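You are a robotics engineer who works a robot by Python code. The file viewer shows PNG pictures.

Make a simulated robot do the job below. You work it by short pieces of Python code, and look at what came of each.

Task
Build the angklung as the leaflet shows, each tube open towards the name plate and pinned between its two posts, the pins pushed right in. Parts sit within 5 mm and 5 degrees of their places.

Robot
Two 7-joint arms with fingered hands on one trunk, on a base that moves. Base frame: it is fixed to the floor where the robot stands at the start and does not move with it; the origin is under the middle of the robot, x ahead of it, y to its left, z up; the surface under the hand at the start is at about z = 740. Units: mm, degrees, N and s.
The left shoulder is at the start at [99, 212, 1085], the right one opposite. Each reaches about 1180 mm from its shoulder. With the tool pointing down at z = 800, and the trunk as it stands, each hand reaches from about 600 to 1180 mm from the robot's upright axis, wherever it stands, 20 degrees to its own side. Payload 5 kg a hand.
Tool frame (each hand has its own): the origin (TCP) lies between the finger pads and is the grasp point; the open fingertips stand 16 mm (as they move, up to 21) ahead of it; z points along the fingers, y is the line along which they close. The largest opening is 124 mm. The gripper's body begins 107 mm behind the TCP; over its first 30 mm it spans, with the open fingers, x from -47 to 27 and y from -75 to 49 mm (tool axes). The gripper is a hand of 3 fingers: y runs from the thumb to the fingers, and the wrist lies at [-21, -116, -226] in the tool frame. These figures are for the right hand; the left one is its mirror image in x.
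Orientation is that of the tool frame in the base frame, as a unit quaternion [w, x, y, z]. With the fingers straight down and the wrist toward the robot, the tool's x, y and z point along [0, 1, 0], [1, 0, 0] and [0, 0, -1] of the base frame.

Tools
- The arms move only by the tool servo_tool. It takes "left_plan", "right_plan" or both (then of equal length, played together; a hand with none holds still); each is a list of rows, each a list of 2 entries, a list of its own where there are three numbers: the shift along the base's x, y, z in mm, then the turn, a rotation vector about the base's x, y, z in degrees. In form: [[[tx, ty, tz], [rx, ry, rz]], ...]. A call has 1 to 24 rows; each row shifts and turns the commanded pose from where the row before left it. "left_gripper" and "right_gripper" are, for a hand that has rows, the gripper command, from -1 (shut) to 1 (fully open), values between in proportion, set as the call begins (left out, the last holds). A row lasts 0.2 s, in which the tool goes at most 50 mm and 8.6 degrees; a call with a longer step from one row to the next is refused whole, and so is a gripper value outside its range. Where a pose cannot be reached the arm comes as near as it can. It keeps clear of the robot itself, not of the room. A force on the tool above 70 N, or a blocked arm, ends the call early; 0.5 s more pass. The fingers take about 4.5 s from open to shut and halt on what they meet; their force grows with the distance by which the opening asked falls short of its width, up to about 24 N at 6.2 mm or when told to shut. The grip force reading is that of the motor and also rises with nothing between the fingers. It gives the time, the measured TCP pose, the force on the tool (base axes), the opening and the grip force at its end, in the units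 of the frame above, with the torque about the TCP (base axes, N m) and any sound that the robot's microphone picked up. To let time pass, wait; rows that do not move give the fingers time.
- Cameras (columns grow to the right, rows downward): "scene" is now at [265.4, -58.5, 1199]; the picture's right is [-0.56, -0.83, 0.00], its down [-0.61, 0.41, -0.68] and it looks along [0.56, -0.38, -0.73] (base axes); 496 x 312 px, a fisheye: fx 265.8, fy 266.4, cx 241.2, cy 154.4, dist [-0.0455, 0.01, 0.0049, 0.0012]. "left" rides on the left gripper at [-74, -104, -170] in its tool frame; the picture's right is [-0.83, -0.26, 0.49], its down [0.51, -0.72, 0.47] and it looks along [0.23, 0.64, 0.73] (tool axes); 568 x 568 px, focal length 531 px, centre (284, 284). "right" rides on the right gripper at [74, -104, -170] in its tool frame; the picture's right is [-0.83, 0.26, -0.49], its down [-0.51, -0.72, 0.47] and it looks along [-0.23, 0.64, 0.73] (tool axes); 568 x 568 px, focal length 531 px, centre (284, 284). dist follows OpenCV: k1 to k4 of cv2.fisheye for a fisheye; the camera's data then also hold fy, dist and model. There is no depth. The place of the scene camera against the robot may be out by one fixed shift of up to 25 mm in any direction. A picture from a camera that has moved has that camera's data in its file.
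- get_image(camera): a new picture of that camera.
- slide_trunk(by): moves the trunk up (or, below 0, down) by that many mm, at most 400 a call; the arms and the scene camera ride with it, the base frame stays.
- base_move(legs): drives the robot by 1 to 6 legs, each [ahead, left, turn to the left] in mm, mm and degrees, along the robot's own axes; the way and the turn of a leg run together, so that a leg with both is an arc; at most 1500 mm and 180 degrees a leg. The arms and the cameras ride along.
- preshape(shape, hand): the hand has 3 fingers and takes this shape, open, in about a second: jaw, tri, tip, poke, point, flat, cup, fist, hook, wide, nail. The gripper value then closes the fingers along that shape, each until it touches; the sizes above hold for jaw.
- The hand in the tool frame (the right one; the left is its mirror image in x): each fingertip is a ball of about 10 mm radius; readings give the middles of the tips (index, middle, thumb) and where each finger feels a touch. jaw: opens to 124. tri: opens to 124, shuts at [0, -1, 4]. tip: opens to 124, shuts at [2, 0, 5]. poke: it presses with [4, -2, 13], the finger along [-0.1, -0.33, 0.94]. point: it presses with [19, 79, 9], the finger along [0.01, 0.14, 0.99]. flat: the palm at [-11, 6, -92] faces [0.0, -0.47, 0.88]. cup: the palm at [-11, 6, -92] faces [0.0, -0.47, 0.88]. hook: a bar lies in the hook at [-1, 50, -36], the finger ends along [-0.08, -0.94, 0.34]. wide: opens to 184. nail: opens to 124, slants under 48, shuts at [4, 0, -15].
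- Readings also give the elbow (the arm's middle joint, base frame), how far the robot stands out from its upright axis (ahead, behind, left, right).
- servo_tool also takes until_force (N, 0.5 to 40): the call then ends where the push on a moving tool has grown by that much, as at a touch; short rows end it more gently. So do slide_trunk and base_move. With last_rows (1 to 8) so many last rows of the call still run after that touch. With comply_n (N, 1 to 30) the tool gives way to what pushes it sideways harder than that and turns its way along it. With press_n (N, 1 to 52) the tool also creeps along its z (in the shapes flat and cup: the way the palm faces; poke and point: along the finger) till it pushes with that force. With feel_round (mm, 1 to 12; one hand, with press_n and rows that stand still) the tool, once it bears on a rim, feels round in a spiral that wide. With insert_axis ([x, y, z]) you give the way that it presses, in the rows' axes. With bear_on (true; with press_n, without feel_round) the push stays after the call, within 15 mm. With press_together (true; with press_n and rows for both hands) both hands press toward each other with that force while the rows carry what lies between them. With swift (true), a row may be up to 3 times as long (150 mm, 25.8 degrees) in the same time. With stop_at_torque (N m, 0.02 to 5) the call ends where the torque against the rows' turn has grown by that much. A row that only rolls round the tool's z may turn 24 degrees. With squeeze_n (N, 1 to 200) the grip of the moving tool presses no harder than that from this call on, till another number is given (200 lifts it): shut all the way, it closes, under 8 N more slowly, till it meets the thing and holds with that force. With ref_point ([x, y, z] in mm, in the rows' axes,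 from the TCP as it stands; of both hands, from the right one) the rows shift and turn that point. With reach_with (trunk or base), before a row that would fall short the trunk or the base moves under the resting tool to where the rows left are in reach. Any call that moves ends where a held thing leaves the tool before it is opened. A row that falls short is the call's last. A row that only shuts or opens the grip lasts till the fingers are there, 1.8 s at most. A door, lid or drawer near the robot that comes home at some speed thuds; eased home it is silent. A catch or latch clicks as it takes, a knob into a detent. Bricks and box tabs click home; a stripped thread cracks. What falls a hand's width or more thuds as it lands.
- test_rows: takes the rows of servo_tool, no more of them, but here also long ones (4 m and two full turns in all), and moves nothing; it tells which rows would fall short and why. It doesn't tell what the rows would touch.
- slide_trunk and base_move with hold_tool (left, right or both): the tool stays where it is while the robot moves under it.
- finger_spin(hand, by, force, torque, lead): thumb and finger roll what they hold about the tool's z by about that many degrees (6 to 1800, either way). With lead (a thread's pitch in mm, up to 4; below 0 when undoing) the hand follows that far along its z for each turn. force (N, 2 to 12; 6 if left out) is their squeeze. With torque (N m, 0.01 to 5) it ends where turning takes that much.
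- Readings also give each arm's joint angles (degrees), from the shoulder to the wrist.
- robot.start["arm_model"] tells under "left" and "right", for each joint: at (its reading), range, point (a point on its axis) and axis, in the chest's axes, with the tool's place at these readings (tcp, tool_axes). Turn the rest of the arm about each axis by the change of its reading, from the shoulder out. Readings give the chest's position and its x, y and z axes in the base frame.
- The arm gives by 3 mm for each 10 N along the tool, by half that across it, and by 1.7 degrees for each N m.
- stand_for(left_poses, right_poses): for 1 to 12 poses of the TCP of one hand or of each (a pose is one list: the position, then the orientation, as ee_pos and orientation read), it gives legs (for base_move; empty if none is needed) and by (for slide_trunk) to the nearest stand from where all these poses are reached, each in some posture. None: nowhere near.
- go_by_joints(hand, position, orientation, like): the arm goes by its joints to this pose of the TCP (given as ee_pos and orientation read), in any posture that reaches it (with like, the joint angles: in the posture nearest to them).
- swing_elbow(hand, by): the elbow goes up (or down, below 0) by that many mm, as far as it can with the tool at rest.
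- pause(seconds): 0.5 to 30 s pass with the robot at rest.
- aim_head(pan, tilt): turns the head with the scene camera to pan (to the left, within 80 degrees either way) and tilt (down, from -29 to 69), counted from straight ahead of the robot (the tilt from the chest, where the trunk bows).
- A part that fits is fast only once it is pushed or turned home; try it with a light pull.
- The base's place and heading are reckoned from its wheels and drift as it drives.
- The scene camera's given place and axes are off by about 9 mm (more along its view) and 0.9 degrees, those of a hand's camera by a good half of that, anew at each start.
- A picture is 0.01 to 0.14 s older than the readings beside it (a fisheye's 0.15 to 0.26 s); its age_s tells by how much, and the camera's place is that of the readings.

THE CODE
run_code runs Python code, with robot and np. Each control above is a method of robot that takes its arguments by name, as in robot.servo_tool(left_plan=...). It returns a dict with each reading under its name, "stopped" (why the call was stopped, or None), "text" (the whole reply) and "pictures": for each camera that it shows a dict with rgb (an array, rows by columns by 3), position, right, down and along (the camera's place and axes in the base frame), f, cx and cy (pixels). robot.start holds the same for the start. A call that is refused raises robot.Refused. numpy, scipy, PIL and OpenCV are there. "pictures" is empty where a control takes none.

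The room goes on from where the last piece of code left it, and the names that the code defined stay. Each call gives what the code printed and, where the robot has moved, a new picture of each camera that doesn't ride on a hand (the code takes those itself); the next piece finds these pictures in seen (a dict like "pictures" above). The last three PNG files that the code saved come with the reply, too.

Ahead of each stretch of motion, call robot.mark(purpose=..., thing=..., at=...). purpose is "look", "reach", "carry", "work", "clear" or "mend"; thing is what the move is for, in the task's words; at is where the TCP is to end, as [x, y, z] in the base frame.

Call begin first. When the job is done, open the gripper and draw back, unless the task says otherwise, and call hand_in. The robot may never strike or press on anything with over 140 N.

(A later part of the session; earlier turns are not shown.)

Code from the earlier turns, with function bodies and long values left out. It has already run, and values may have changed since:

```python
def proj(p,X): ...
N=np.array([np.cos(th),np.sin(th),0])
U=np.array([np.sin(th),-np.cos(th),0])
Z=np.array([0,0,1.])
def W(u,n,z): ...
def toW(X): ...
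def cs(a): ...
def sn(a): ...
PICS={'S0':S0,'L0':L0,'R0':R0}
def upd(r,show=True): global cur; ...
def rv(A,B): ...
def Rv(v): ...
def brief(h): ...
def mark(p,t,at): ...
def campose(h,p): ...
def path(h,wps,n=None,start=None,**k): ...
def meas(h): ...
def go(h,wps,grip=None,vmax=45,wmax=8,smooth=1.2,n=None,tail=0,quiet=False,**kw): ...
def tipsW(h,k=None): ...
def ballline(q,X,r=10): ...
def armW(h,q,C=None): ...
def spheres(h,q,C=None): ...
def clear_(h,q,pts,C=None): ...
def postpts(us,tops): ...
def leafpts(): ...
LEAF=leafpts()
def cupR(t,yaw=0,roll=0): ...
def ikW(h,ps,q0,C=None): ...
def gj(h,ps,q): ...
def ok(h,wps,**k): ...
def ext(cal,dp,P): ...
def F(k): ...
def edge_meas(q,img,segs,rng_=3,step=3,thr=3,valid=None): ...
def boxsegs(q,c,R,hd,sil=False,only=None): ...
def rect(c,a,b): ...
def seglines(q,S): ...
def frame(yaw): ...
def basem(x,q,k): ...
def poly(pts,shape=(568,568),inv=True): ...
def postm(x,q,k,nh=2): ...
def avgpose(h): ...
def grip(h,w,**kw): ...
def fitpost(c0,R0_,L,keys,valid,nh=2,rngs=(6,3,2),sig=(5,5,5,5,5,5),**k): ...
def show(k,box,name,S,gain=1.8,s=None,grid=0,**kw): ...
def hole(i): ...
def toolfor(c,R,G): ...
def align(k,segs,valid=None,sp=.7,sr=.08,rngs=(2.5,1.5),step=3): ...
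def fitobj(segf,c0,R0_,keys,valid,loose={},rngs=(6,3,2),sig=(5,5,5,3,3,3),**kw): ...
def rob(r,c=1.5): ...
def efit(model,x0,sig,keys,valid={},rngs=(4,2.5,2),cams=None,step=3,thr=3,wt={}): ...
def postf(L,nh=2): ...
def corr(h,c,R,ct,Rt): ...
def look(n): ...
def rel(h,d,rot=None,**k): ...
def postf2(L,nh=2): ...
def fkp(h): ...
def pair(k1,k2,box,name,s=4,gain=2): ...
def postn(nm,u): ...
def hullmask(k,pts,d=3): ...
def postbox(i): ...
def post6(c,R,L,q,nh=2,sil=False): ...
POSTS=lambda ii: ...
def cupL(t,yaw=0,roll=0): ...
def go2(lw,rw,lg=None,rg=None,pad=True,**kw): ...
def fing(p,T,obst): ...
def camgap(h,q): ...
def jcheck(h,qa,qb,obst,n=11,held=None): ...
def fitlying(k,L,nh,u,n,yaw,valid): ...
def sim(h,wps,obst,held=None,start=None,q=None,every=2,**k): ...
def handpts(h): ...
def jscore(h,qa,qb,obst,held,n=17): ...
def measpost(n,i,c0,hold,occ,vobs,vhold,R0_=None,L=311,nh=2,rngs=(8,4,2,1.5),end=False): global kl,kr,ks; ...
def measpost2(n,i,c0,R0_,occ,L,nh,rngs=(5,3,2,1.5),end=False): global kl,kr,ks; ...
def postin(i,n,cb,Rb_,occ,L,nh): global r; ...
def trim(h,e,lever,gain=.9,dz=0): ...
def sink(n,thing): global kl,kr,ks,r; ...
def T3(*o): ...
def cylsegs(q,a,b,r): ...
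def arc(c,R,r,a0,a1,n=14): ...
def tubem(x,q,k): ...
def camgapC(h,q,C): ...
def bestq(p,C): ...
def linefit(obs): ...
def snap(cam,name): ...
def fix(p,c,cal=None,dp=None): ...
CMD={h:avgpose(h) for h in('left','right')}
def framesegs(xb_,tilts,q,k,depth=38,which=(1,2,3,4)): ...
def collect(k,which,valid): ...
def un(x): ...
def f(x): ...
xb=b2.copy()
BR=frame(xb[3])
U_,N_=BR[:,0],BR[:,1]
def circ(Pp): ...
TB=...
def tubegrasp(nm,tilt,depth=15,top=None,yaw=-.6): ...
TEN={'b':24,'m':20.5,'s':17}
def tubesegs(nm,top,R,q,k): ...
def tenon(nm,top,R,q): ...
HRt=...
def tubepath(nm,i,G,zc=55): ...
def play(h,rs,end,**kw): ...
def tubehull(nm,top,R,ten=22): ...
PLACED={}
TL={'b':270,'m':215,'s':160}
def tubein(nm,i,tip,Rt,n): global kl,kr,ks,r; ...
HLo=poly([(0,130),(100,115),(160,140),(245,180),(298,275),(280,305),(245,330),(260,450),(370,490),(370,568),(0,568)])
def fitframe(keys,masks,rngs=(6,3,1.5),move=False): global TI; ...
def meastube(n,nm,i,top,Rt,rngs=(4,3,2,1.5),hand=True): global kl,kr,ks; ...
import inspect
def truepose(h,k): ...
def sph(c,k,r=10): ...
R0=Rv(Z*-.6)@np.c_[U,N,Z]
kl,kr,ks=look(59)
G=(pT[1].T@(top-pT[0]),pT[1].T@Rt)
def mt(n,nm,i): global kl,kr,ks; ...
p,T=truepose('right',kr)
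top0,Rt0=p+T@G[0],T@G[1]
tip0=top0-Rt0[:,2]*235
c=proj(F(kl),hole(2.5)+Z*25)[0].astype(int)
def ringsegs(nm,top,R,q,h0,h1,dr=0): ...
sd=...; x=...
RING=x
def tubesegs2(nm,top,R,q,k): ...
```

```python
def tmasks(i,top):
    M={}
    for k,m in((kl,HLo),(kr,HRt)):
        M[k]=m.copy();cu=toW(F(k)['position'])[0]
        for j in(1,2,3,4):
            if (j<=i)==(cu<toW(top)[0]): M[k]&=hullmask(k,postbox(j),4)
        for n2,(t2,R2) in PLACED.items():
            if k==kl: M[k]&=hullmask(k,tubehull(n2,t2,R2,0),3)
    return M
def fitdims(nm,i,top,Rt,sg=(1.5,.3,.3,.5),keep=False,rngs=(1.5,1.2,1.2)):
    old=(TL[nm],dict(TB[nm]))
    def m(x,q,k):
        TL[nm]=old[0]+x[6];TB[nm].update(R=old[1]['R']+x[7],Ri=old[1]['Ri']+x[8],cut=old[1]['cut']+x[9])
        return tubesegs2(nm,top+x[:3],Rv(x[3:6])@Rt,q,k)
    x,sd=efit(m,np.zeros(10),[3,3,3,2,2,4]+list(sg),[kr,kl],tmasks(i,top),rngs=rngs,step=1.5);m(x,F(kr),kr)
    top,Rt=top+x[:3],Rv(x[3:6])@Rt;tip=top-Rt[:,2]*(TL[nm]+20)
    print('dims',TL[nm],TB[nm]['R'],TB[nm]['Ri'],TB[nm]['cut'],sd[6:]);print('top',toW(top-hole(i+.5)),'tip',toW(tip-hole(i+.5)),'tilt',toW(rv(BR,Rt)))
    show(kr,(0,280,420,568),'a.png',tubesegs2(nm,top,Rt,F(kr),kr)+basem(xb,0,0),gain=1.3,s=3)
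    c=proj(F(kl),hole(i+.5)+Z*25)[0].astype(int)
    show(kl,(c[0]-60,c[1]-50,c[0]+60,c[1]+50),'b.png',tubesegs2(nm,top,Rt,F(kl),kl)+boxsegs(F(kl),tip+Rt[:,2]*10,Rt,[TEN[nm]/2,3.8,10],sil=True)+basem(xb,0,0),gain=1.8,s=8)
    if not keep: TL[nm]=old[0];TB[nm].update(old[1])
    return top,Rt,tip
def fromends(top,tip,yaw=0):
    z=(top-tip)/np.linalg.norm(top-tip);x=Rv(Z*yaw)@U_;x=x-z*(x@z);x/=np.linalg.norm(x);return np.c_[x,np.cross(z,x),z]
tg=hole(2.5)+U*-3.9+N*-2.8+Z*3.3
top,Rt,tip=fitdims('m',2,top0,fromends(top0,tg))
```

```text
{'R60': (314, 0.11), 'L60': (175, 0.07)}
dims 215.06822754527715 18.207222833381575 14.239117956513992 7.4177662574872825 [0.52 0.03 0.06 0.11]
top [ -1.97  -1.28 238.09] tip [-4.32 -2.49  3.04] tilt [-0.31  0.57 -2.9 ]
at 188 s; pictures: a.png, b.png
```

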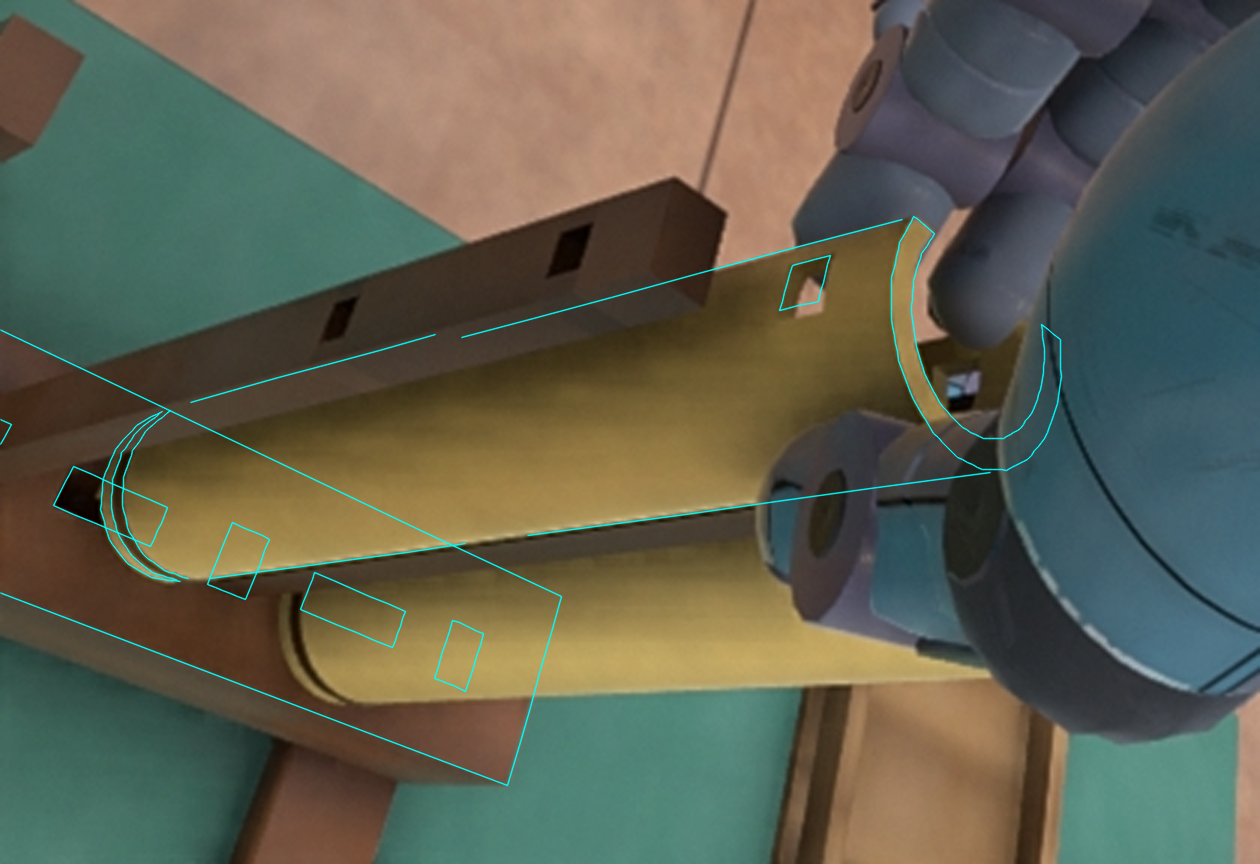

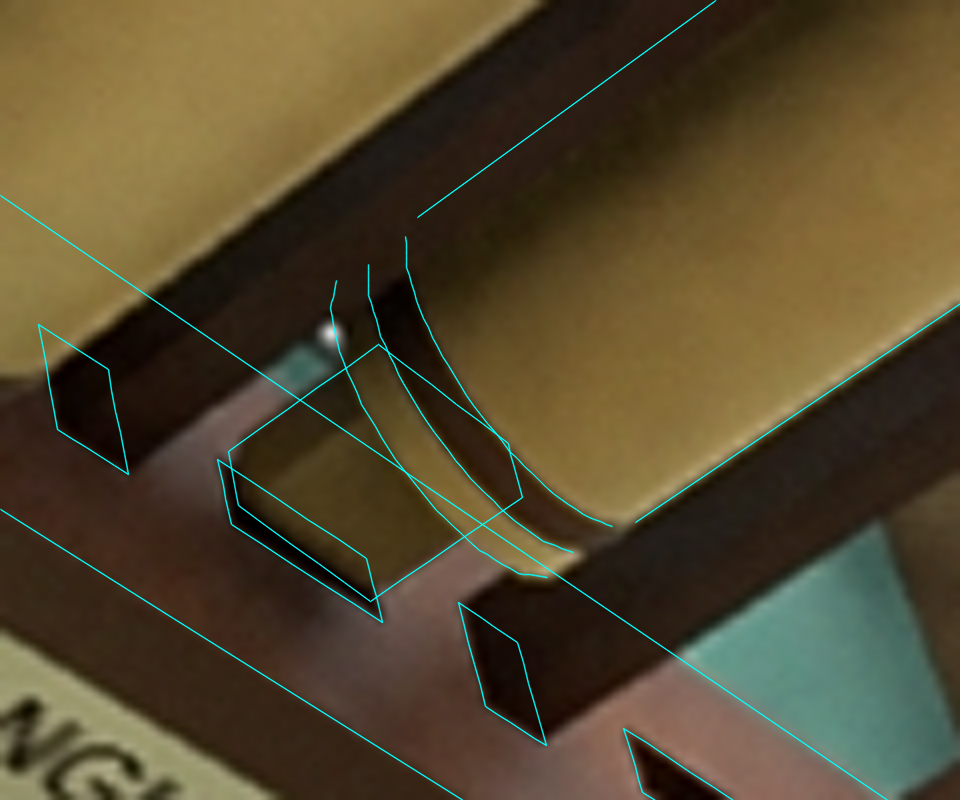

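```python
HW=[3.5,3.5,16]
def tubesegs(nm,top,R,q,k):
    t=TB[nm];r,ri,cut=t['R'],t['Ri'],t['cut'];L=TL[nm];ax=R[:,2]
    S=cylsegs(q,top-ax*(L-12),top-ax*L*.54,r);v=R.T@(q['position']-top);xc=np.sqrt(r*r-cut*cut)
    for a,b in cylsegs(q,top-ax*L*.46,top-ax*2,r):
        l=R.T@(b-top)
        if l[1]<-cut: d=R@[np.sign(l[0])*xc if abs(l[0])>.3*r else -np.sign(v[0]*v[1])*-xc,-cut,0];a,b=top-ax*L*.46+d,top-ax*2+d
        S.append((a,b))
    if k[0]=='R':
        a=np.degrees(np.arcsin(cut/r));b=np.degrees(np.arcsin(t.get('cuti',cut)/ri));S+=arc(top,R,r,-a,180+a,14)+arc(top,R,ri,-b,180+b,14)
        for sg in(-1,1):S.append((top+R@[sg*xc,-cut,0],top+R@[sg*ri*cs(b),-ri*sn(b),0]))
        S+=rect(top-ax*HW[2]+R[:,0]*np.sqrt(r*r-HW[0]**2)*np.sign(v[0]),R[:,1]*HW[0],ax*HW[1])
    return S
Ry=Rv(Z*1.5)@Rt
show(kr,(240,335,370,445),'a.png',[],gain=1.8,s=9)
show('R56',(180,360,290,460),'b.png',[],gain=1.2,s=10)
show(kr,(240,335,370,445),'c.png',tubesegs('m',top,Ry,F(kr),kr)+rect(top-Ry[:,2]*16-Ry[:,0]*13.8,Ry[:,1]*3.5,Ry[:,2]*3.5),gain=1.8,s=9)
```

```text
at 188 s; pictures: a.png, b.png, c.png
```

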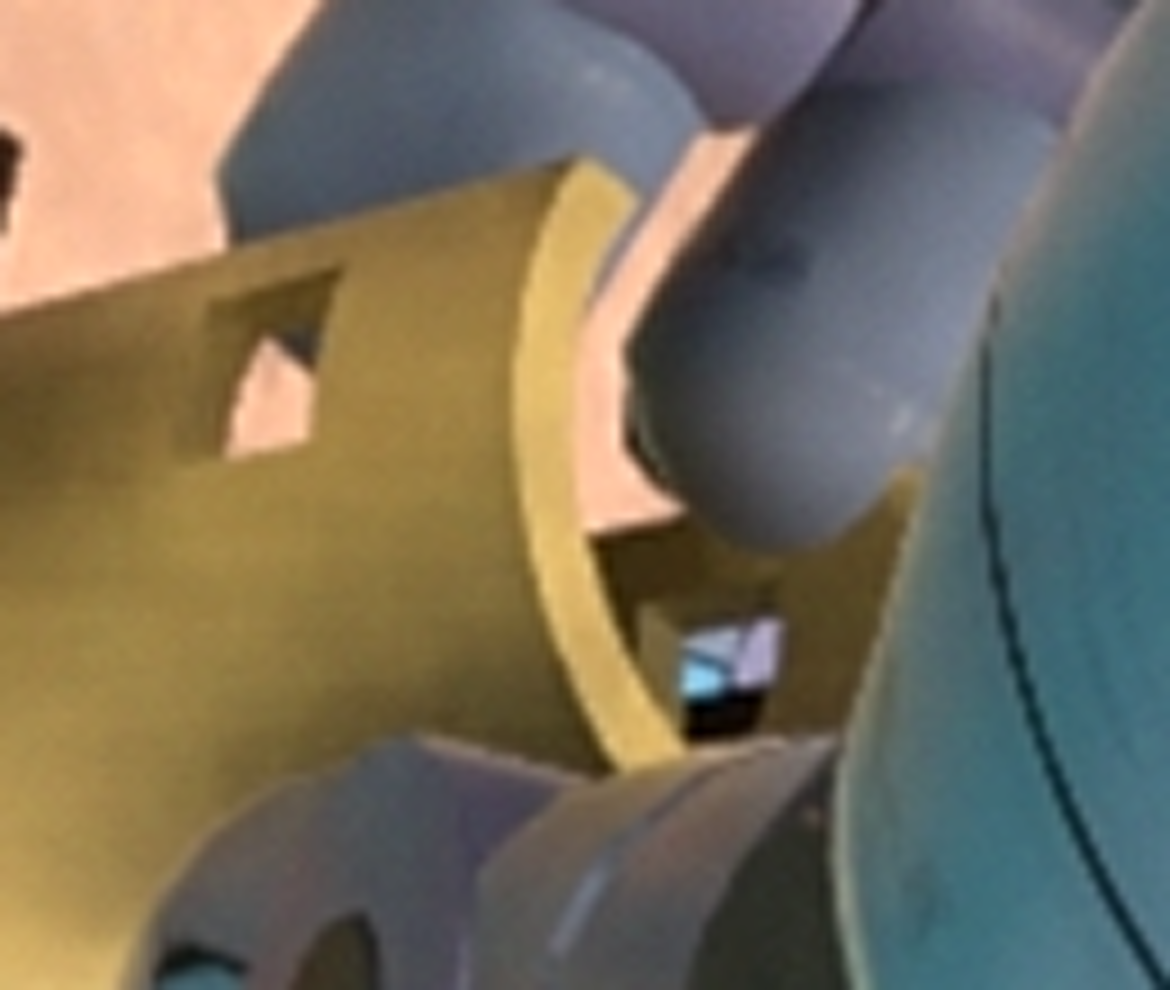

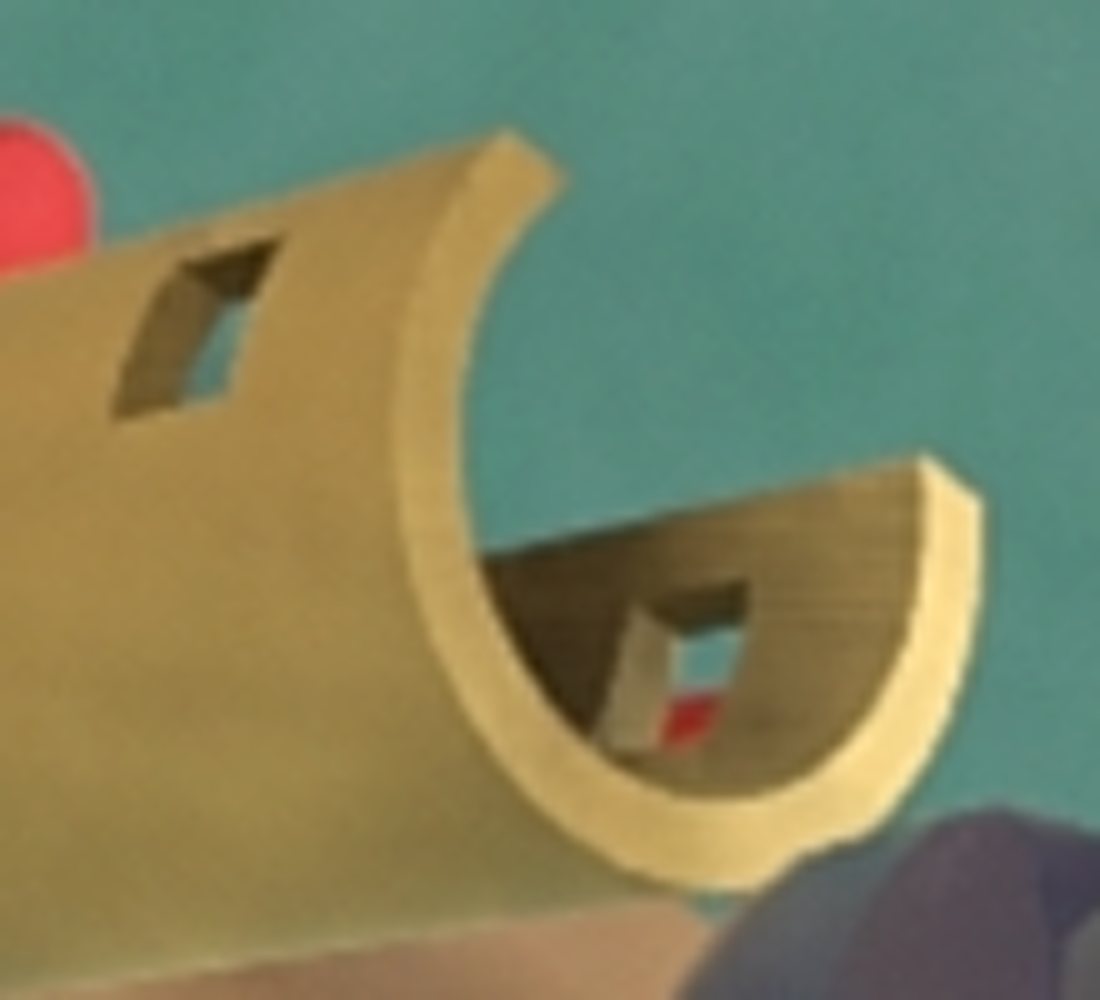

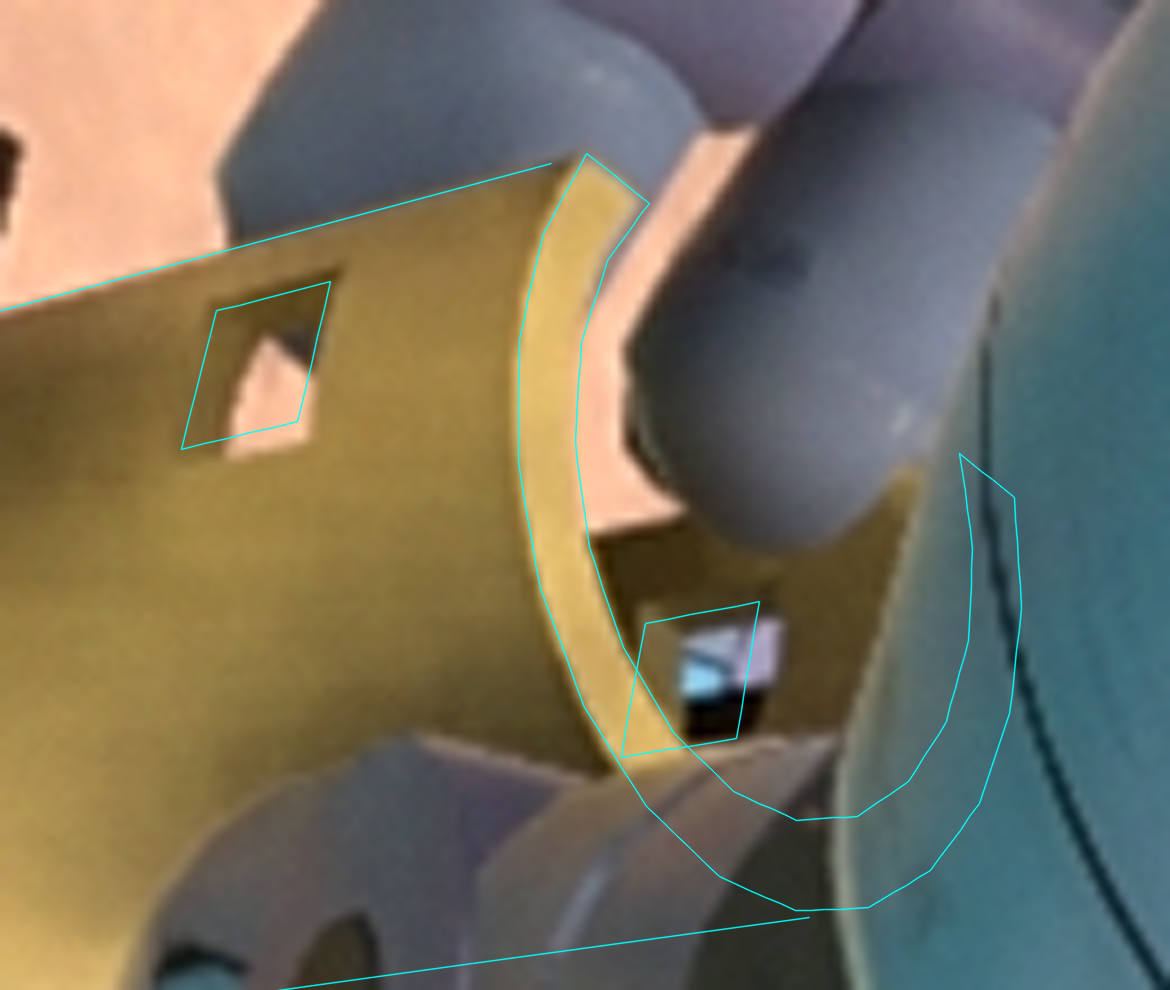

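```python
_ts=tubesegs
def tubesegs(nm,top,R,q,k):
    S=_ts(nm,top,R,q,k)
    if k[0]=='R':
        t=TB[nm];ri=t['Ri'];ax=R[:,2];v=R.T@(q['position']-top);sg=-np.sign(v[0]);b=np.degrees(np.arcsin(t.get('cuti',t['cut'])/ri))
        e=top+R@[sg*ri*cs(b),-ri*sn(b),0]
        if v[1]>0:
            S.append((e-ax*27,e-ax*21))
            c=top-ax*HW[2]+R[:,0]*sg*np.sqrt(ri*ri-HW[0]**2)
            S+=[(c+ax*HW[1]-R[:,1]*HW[0],c+ax*HW[1]+R[:,1]*HW[0]*.3),(c+ax*HW[1]-R[:,1]*HW[0],c-ax*HW[1]*.5-R[:,1]*HW[0])]
    return S
def m(x,q,k):
    TB['m'].update(R=x[6],Ri=x[7],cut=x[8],cuti=x[9]);HW[:]=x[10:13]
    return tubesegs2('m',W(653.6,665.14,989.17)+x[:3],Rv(x[3:6])@R0,q,k)
x,sd=efit(m,[0]*6+[18.1,14.3,7.7,6.8,4.1,4.1,16],[1,1,1,.3,.3,2,.3,.3,1,1,.5,.5,.5],['R56'],{'R56':HRt},rngs=(2,1.5,1.2),step=1);m(x,F('R56'),'R56');print(x,sd)
show('R56',(180,360,290,460),'c.png',m(x,F('R56'),'R56'),gain=1.2,s=10)
top,Rt,tip=fitdims('m',2,top,Ry,sg=(.5,.05,.05,.01))
```

```text
{'R56': (668, 0.11)}
[ 0.2  -0.51  0.66 -0.04 -0.05  0.45 17.97 14.27  7.82  7.61  4.11  4.21 16.18] [0.15 0.37 0.43 0.05 0.02 0.17 0.04 0.05 0.08 0.08 0.05 0.07 0.08]
{'R60': (328, 0.1), 'L60': (174, 0.08)}
dims 216.27955096923014 18.150365949526382 14.285290920770025 7.81804594592486 [0.28 0.02 0.04 0.01]
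top [ -0.82  -0.68 239.19] tip [-4.51 -2.55  2.95] tilt [-0.46  0.89 -0.23]
at 188 s; pictures: c.png, a.png, b.png
```

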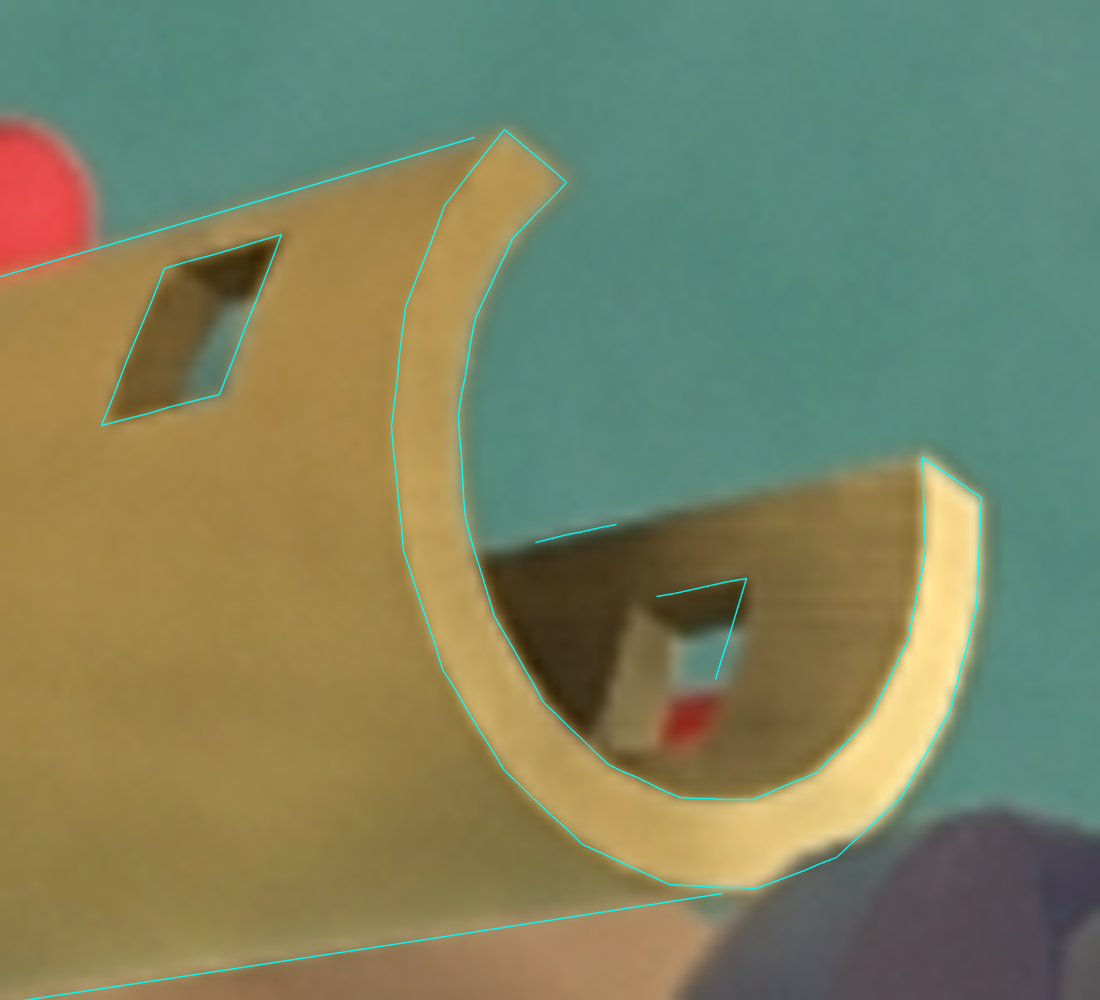

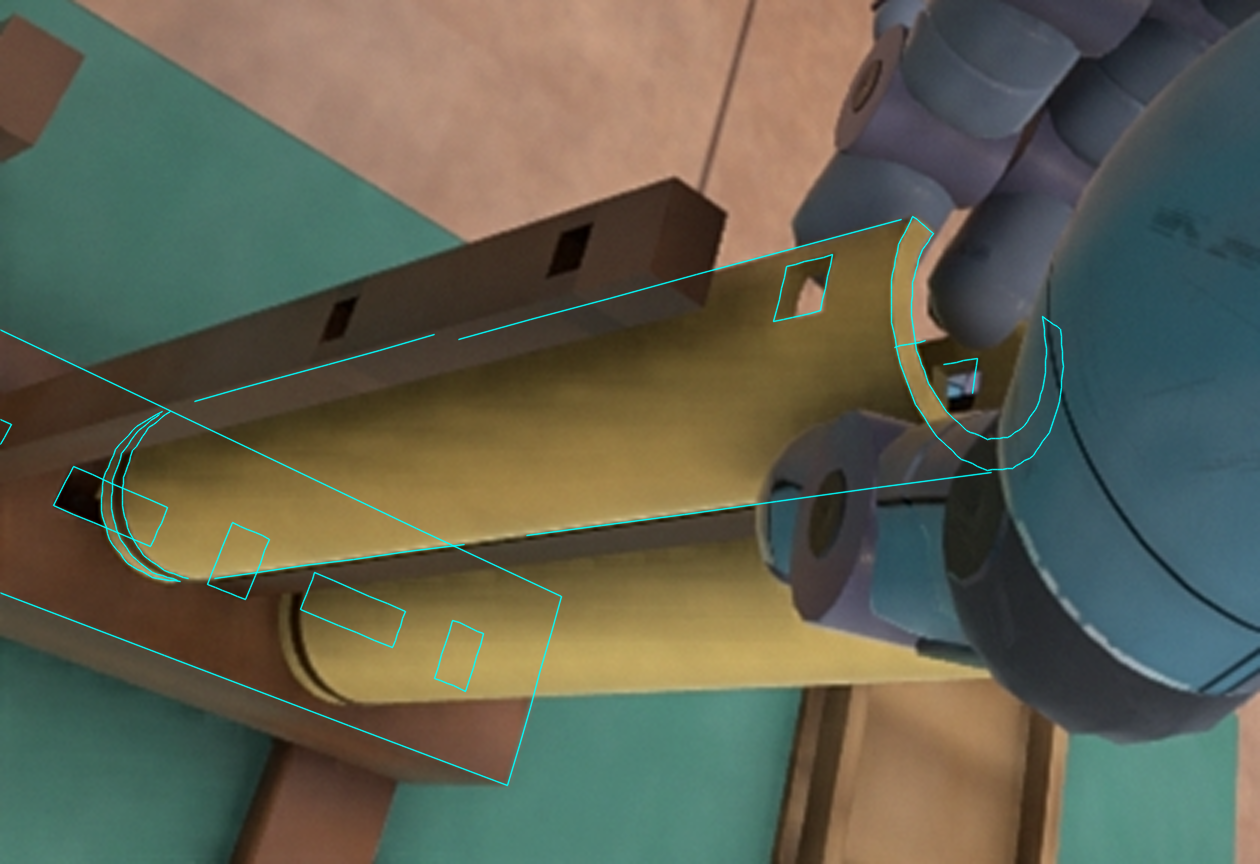

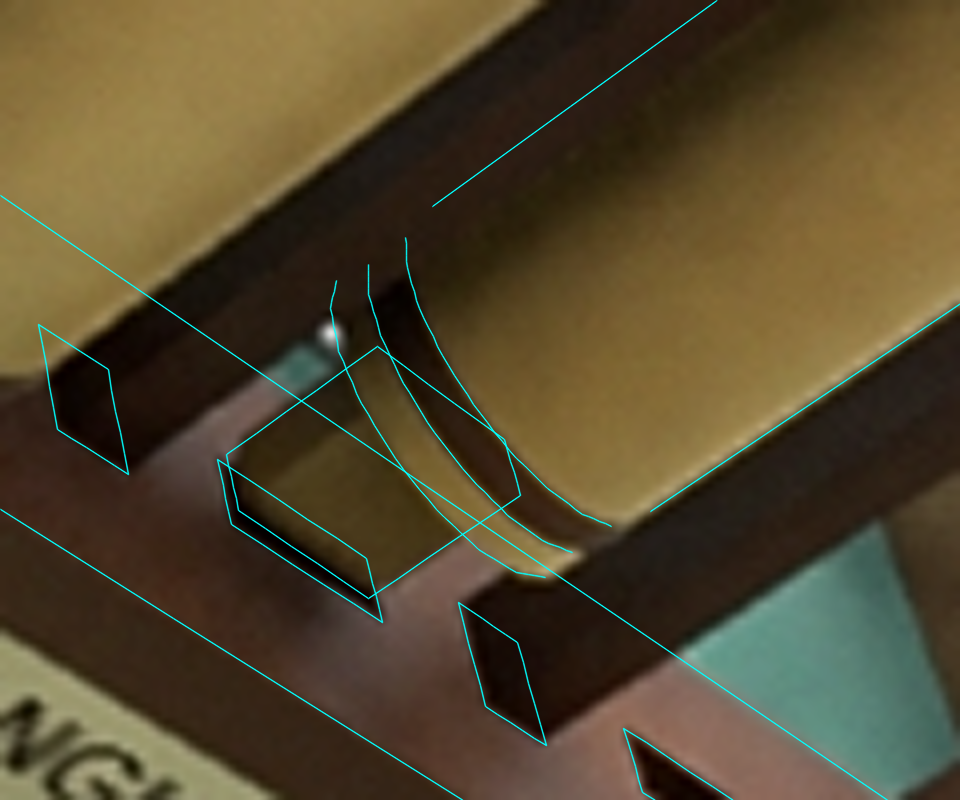

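```python
TL['m']=216;TB['m']['R']=18.12
pT=truepose('right',kr);G=(pT[1].T@(top-pT[0]),pT[1].T@Rt)
def mt(n,nm,i):
    global kl,kr,ks
    if n is not None: kl,kr,ks=look(n)
    p,T=campose('right',PICS[kr]);top,Rt=p+T@G[0],T@G[1];MA={}
    for k,m in((kl,HLo),(kr,HRt)):
        ma=m&hullmask(k,tubehull(nm,top,Rt),5)
        for n2,(t2,R2) in PLACED.items(): ma&=hullmask(k,tubehull(n2,t2,R2,0),3)
        MA[k]=ma
    fitframe([kl,kr],MA)
    p,T=truepose('right',kr);top,Rt=p+T@G[0],T@G[1]
    print('by hand: top',toW(top-hole(i+.5)),'tip',toW(top-Rt[:,2]*(TL[nm]+20)-hole(i+.5)))
    return fitdims(nm,i,top,Rt,sg=(.2,.02,.02,.01))
r,rot=trim('right',tip-hole(2.5),224,gain=.78,dz=-1.2)
top,Rt,tip=mt(61,'m',2)
```

```text
right W [ 167.73  490.02 1021.1 ] F [-1.   0.  -1.6] M [-0.01 -0.02  0.01] w 19.6 gf 20.2 stop None
   q [88.8, 29.3, -83.5, 96.1, -68.6, 67.1, 90.6] elbow [ 676.  617. 1247.] tips [[7.2, 17.2, 3.9], [-15.0, 19.9, 4.8], [-0.5, -21.2, 3.3]] chest [-126.8, -536.5, 1357.1]
   > right_touch: [[11.5, 11.4, 2.6], [-16.1, 13.7, 5.2], [-2.6, -13.2, 4.0]]
   > right joints allow a turn about the tool's z of: [60.0, -340.0]
   by cam [ 168.1   488.85 1020.3 ] err [-1.37  0.91 -0.92] [0.05 0.18 0.23]
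{'L61': (455, 0.1), 'R61': (186, 0.14)}
L61 [ 1.33 -0.8  -0.68  0.01 -0.04 -0.1 ]
R61 [ 0.9   1.52 -0.19  0.12 -0.04 -0.02]
post tilts [-0.02  0.09  0.02  0.09  0.    0.04  0.1  -0.02] base shift [ 0. -0.  0.]
by hand: top [ -1.67  -0.82 237.6 ] tip [-1.5   0.21  1.6 ]
{'R61': (323, 0.14), 'L61': (175, 0.09)}
dims 216.18867358586564 18.1431433150619 14.273571353992068 7.818371279915342 [0.17 0.01 0.02 0.01]
top [ -1.79  -0.93 237.48] tip [-1.37  0.18  1.29] tilt [ 0.27 -0.1  -0.14]
at 189 s; pictures: scene, a.png, b.png
```

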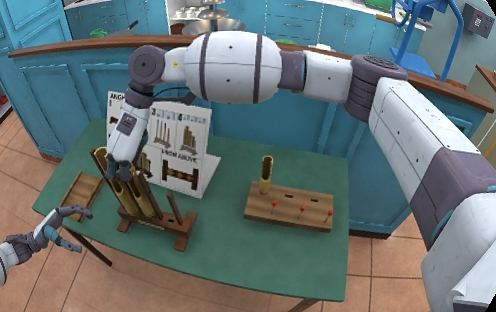

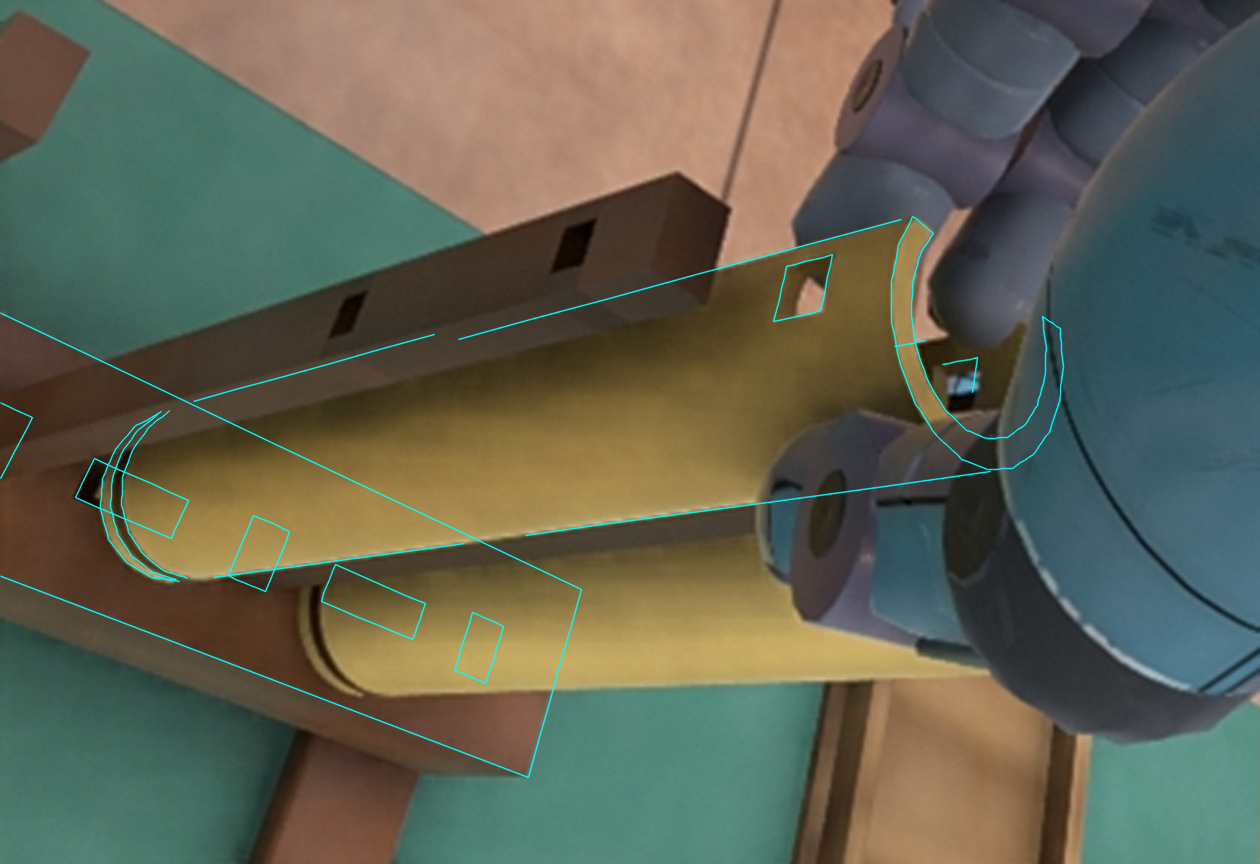

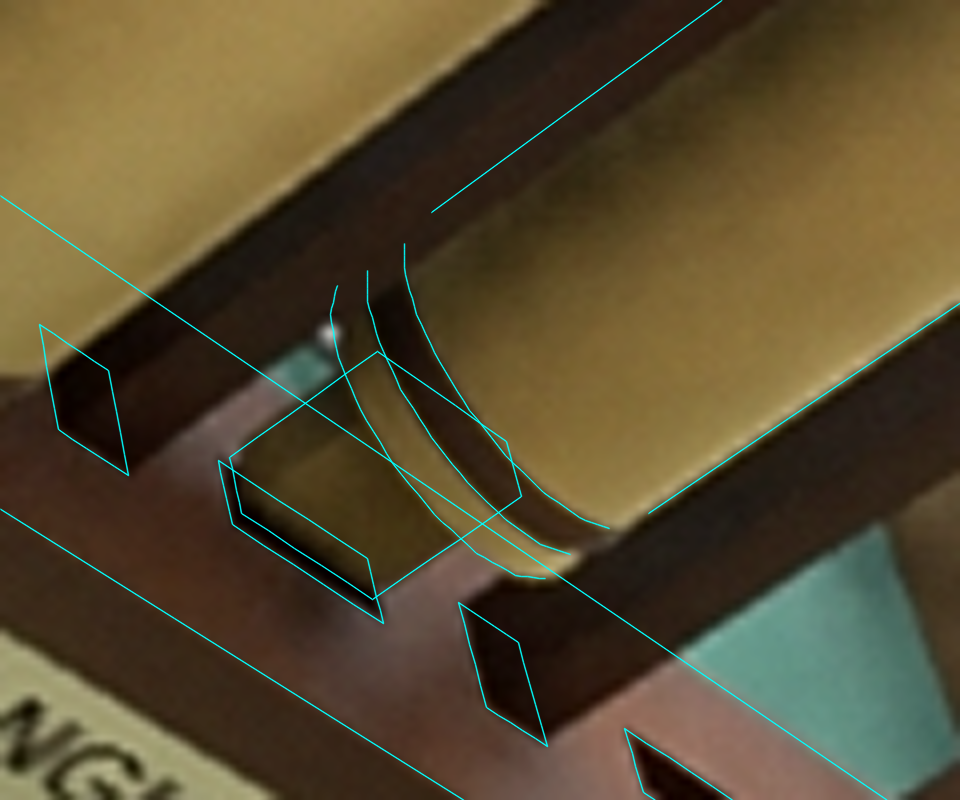

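```python
p,T=CMD['right']
st=[(.4,.3),(.4,.5),(.2,.7),(0,1),(0,1.2),(0,1.6),(.2,2.4)]+[(.05,3)]*6
rs=[[list(U*a-Z*b),[0,0,0]] for a,b in st]
r=upd(robot.servo_tool(right_plan=rs,until_force=3),False);brief('right')
CMD['right']=meas('right') if r['stopped'] else (p+np.sum([x[0] for x in rs],0),T)
top,Rt,tip=mt(62,'m',2)
```

```text
right W [170.29 488.36 999.9 ] F [ 0.5 -0.3  1. ] M [ 0.01 -0.01  0.03] w 20.3 gf 20.0 stop stopped in row 13 (right hand): the force on the tool changed by as much as was asked; the commanded pose now lies on the row's line, as far along as the tool got
   q [87.3, 29.4, -84.1, 95.9, -69.6, 66.2, 89.5] elbow [ 679.  617. 1236.] tips [[9.3, 17.1, 3.9], [-15.0, 19.9, 4.8], [-0.5, -21.2, 3.3]] chest [-126.7, -536.8, 1357.1]
   > right_touch: [[10.6, 10.6, 3.1], [-16.0, 12.9, 6.3], [-1.9, -12.8, 4.2]]
   > right joints allow a turn about the tool's z of: [60.0, -230.0]
   > stopped in row 13 (right hand): the force on the tool changed by as much as was asked; the commanded pose now lies on the row's line, as far along as the tool got
{'L62': (457, 0.11), 'R62': (210, 0.15)}
L62 [ 0.82 -0.65 -0.74  0.01 -0.04 -0.04]
R62 [ 1.   -0.01  1.03  0.1  -0.   -0.01]
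post tilts [ 0.18 -0.01  0.05  0.09  0.07 -0.02  0.1  -0.02] base shift [-0. -0.  0.]
by hand: top [  1.38  -0.83 216.31] tip [  1.22   0.21 -19.69]
{'R62': (275, 0.14), 'L62': (190, 0.14)}
dims 216.6004129811409 18.202644989376974 14.274858825626106 7.8201413324624465 [0.16 0.01 0.02 0.01]
top [  1.56  -0.68 216.61] tip [  1.04  -0.31 -19.99] tilt [ 0.09  0.13 -0.31]
at 192 s; pictures: scene, a.png, b.png
```

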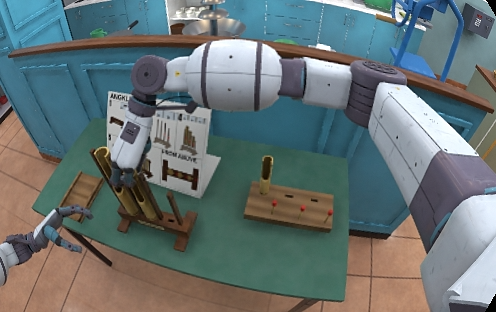

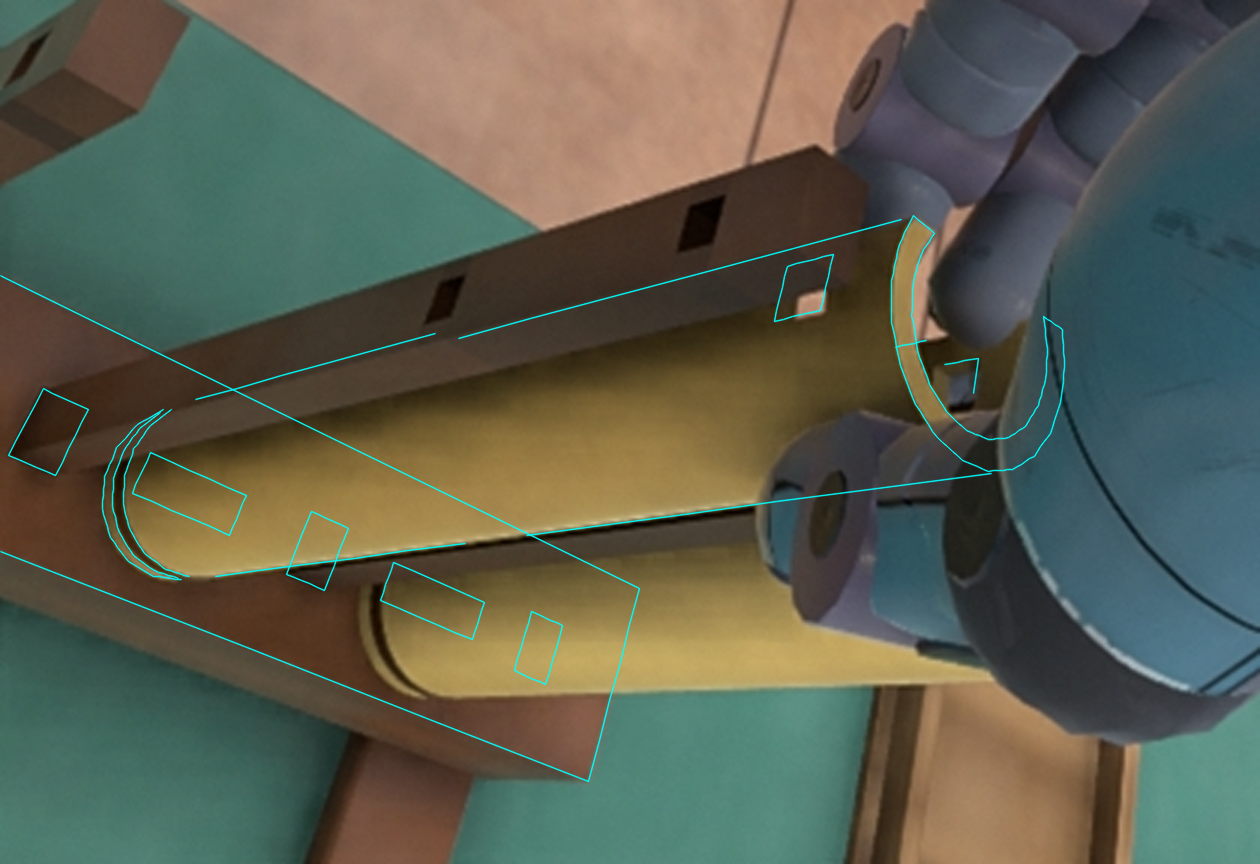

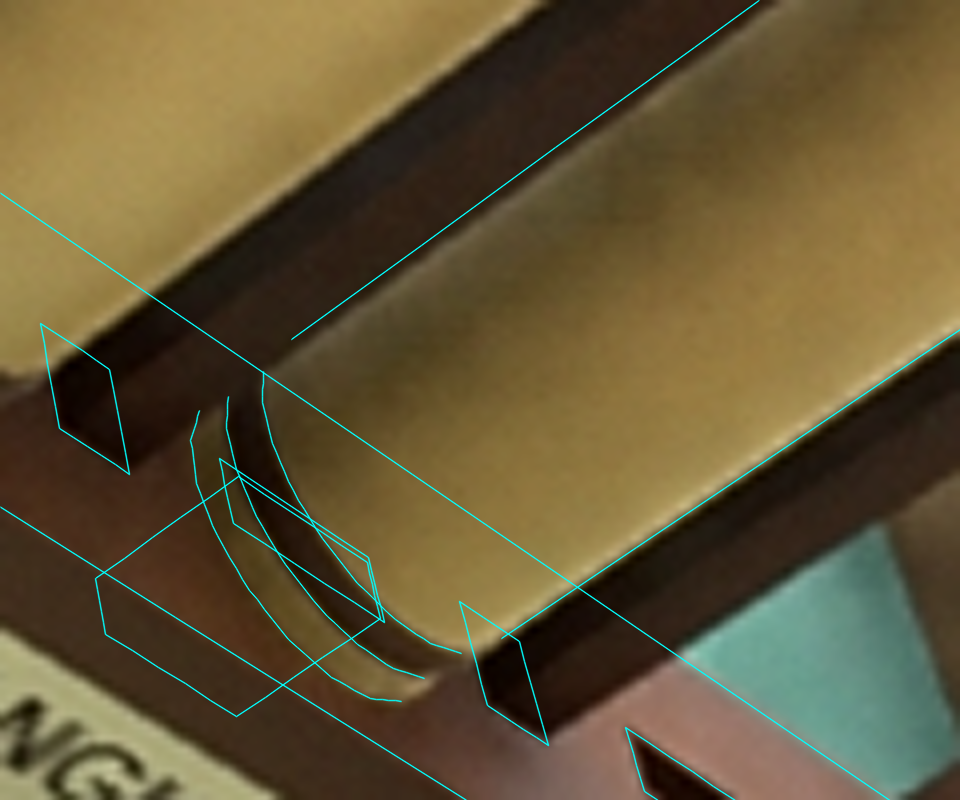

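```python
PLACED['m']=(top.copy(),Rt.copy())
p,T=CMD['right']
g=tubegrasp('s',18)
wps=[(p+Z*6,T),(p+Z*30,T),(p+Z*55+U*4,T),(W(300,545,1052),T),(g[0]+Z*75-U*15-N*10,g[1]),(g[0]+Z*45,g[1])]
sim('right',wps+[g],np.vstack([LEAF,POSTS([1,2,3,4])]),every=3)
if ok('right',wps):
    mark('clear','medium tube',p+Z*55)
    grip('right',33)
    mark('reach','small tube',g[0])
    r=go('right',wps,vmax=36,smooth=.8,tail=1)
kl,kr,ks=look(63)
t=TB['s'];TL['s']=161
def m(x,q,k):
    TB['s'].update(R=x[6],Ri=x[7],cut=x[8],cuti=x[9])
    return tubesegs2('s',t['top']+x[:3],Rv(x[3:6])@R0,q,k)
tm,Rm=fitobj(lambda c,R,q,k:tubesegs('s',c,R,q,k),t['top'],R0,[kr],{kr:HRt},{},rngs=(4,3,2,1.5),sig=(2,2,.7,.2,.2,2),step=2)
print(toW(tm),toW(rv(R0,Rm)))
show(kr,(0,200,568,568),'a.png',tubesegs2('s',tm,Rm,F(kr),kr),gain=1.3,s=2)
show(kl,(200,0,568,468),'b.png',tubesegs2('b',*PLACED['b'],F(kl),kl)+tubesegs2('m',*PLACED['m'],F(kl),kl),gain=1.5,s=2)
```

```text
0 [170. 488. 998.] [ 87.  29. -84.  96. -70.  66.  90.] e 0 el [ 679.  615. 1234.] arm 37 fing -4 cam 36
3 [ 211.  505. 1053.] [ 90.  35. -82. 101. -67.  69.  91.] e 0 el [ 721.  624. 1262.] arm 95 fing 15 cam 30
6 [ 323.  560. 1045.] [ 88.  47. -80. 104. -63.  74.  82.] e 0 el [ 827.  613. 1265.] arm 165 fing 97 cam 30
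9 [ 423.  628. 1012.] [ 85.  56. -80. 100. -60.  81.  66.] e 0 el [ 894.  592. 1265.] arm 197 fing 145 cam 35
12 [487. 671. 938.] [ 81.  58. -82.  93. -62.  83.  54.] e 0 el [ 918.  578. 1248.] arm 200 fing 168 cam 48
13 [487. 671. 921.] [ 80.  58. -82.  92. -62.  82.  53.] e 0 el [ 916.  577. 1242.] arm 195 fing 167 cam 50
right W [170.41 488.29 999.9 ] F [ 0.4 -0.3 -0.1] M [ 0.01 -0.02  0.02] w 33.1 gf 0.1 stop None
   q [87.3, 29.4, -84.1, 95.8, -69.6, 66.2, 89.5] elbow [ 679.  617. 1236.] tips [[8.0, 25.6, 5.6], [-15.6, 25.7, 4.9], [-0.3, -28.5, 2.9]] chest [-126.8, -536.9, 1357.1]
   > left_mean force: [-0.04, -0.16, 0.14]
   > right_mean force: [0.15, 0.1, 0.42]
   > right joints allow a turn about the tool's z of: [60.0, -230.0]
right W [487.49 668.26 968.2 ] F [-0.5 -0.5  0.3] M [-0.02 -0.01  0.02] w 32.9 gf 0.0 stop None
   q [82.5, 59.5, -80.9, 94.8, -60.4, 84.1, 56.1] elbow [ 926.  578. 1259.] tips [[8.0, 25.6, 5.6], [-15.6, 25.7, 4.9], [-0.3, -28.5, 2.9]] chest [-126.7, -536.8, 1356.7]
   > right joints allow a turn about the tool's z of: [100.0, -240.0]
   by cam [489.61 668.41 967.16] err [ 2.6  -2.34  0.99] [-0.1  -0.09 -0.41]
{'R63': (241, 0.16)}
loose [] sd [0.08 0.2  0.24 0.11 0.05 0.24]
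[483.08 666.8  931.5 ] [-0.16  0.13  0.66]
at 197 s; pictures: scene, a.png, b.png
```

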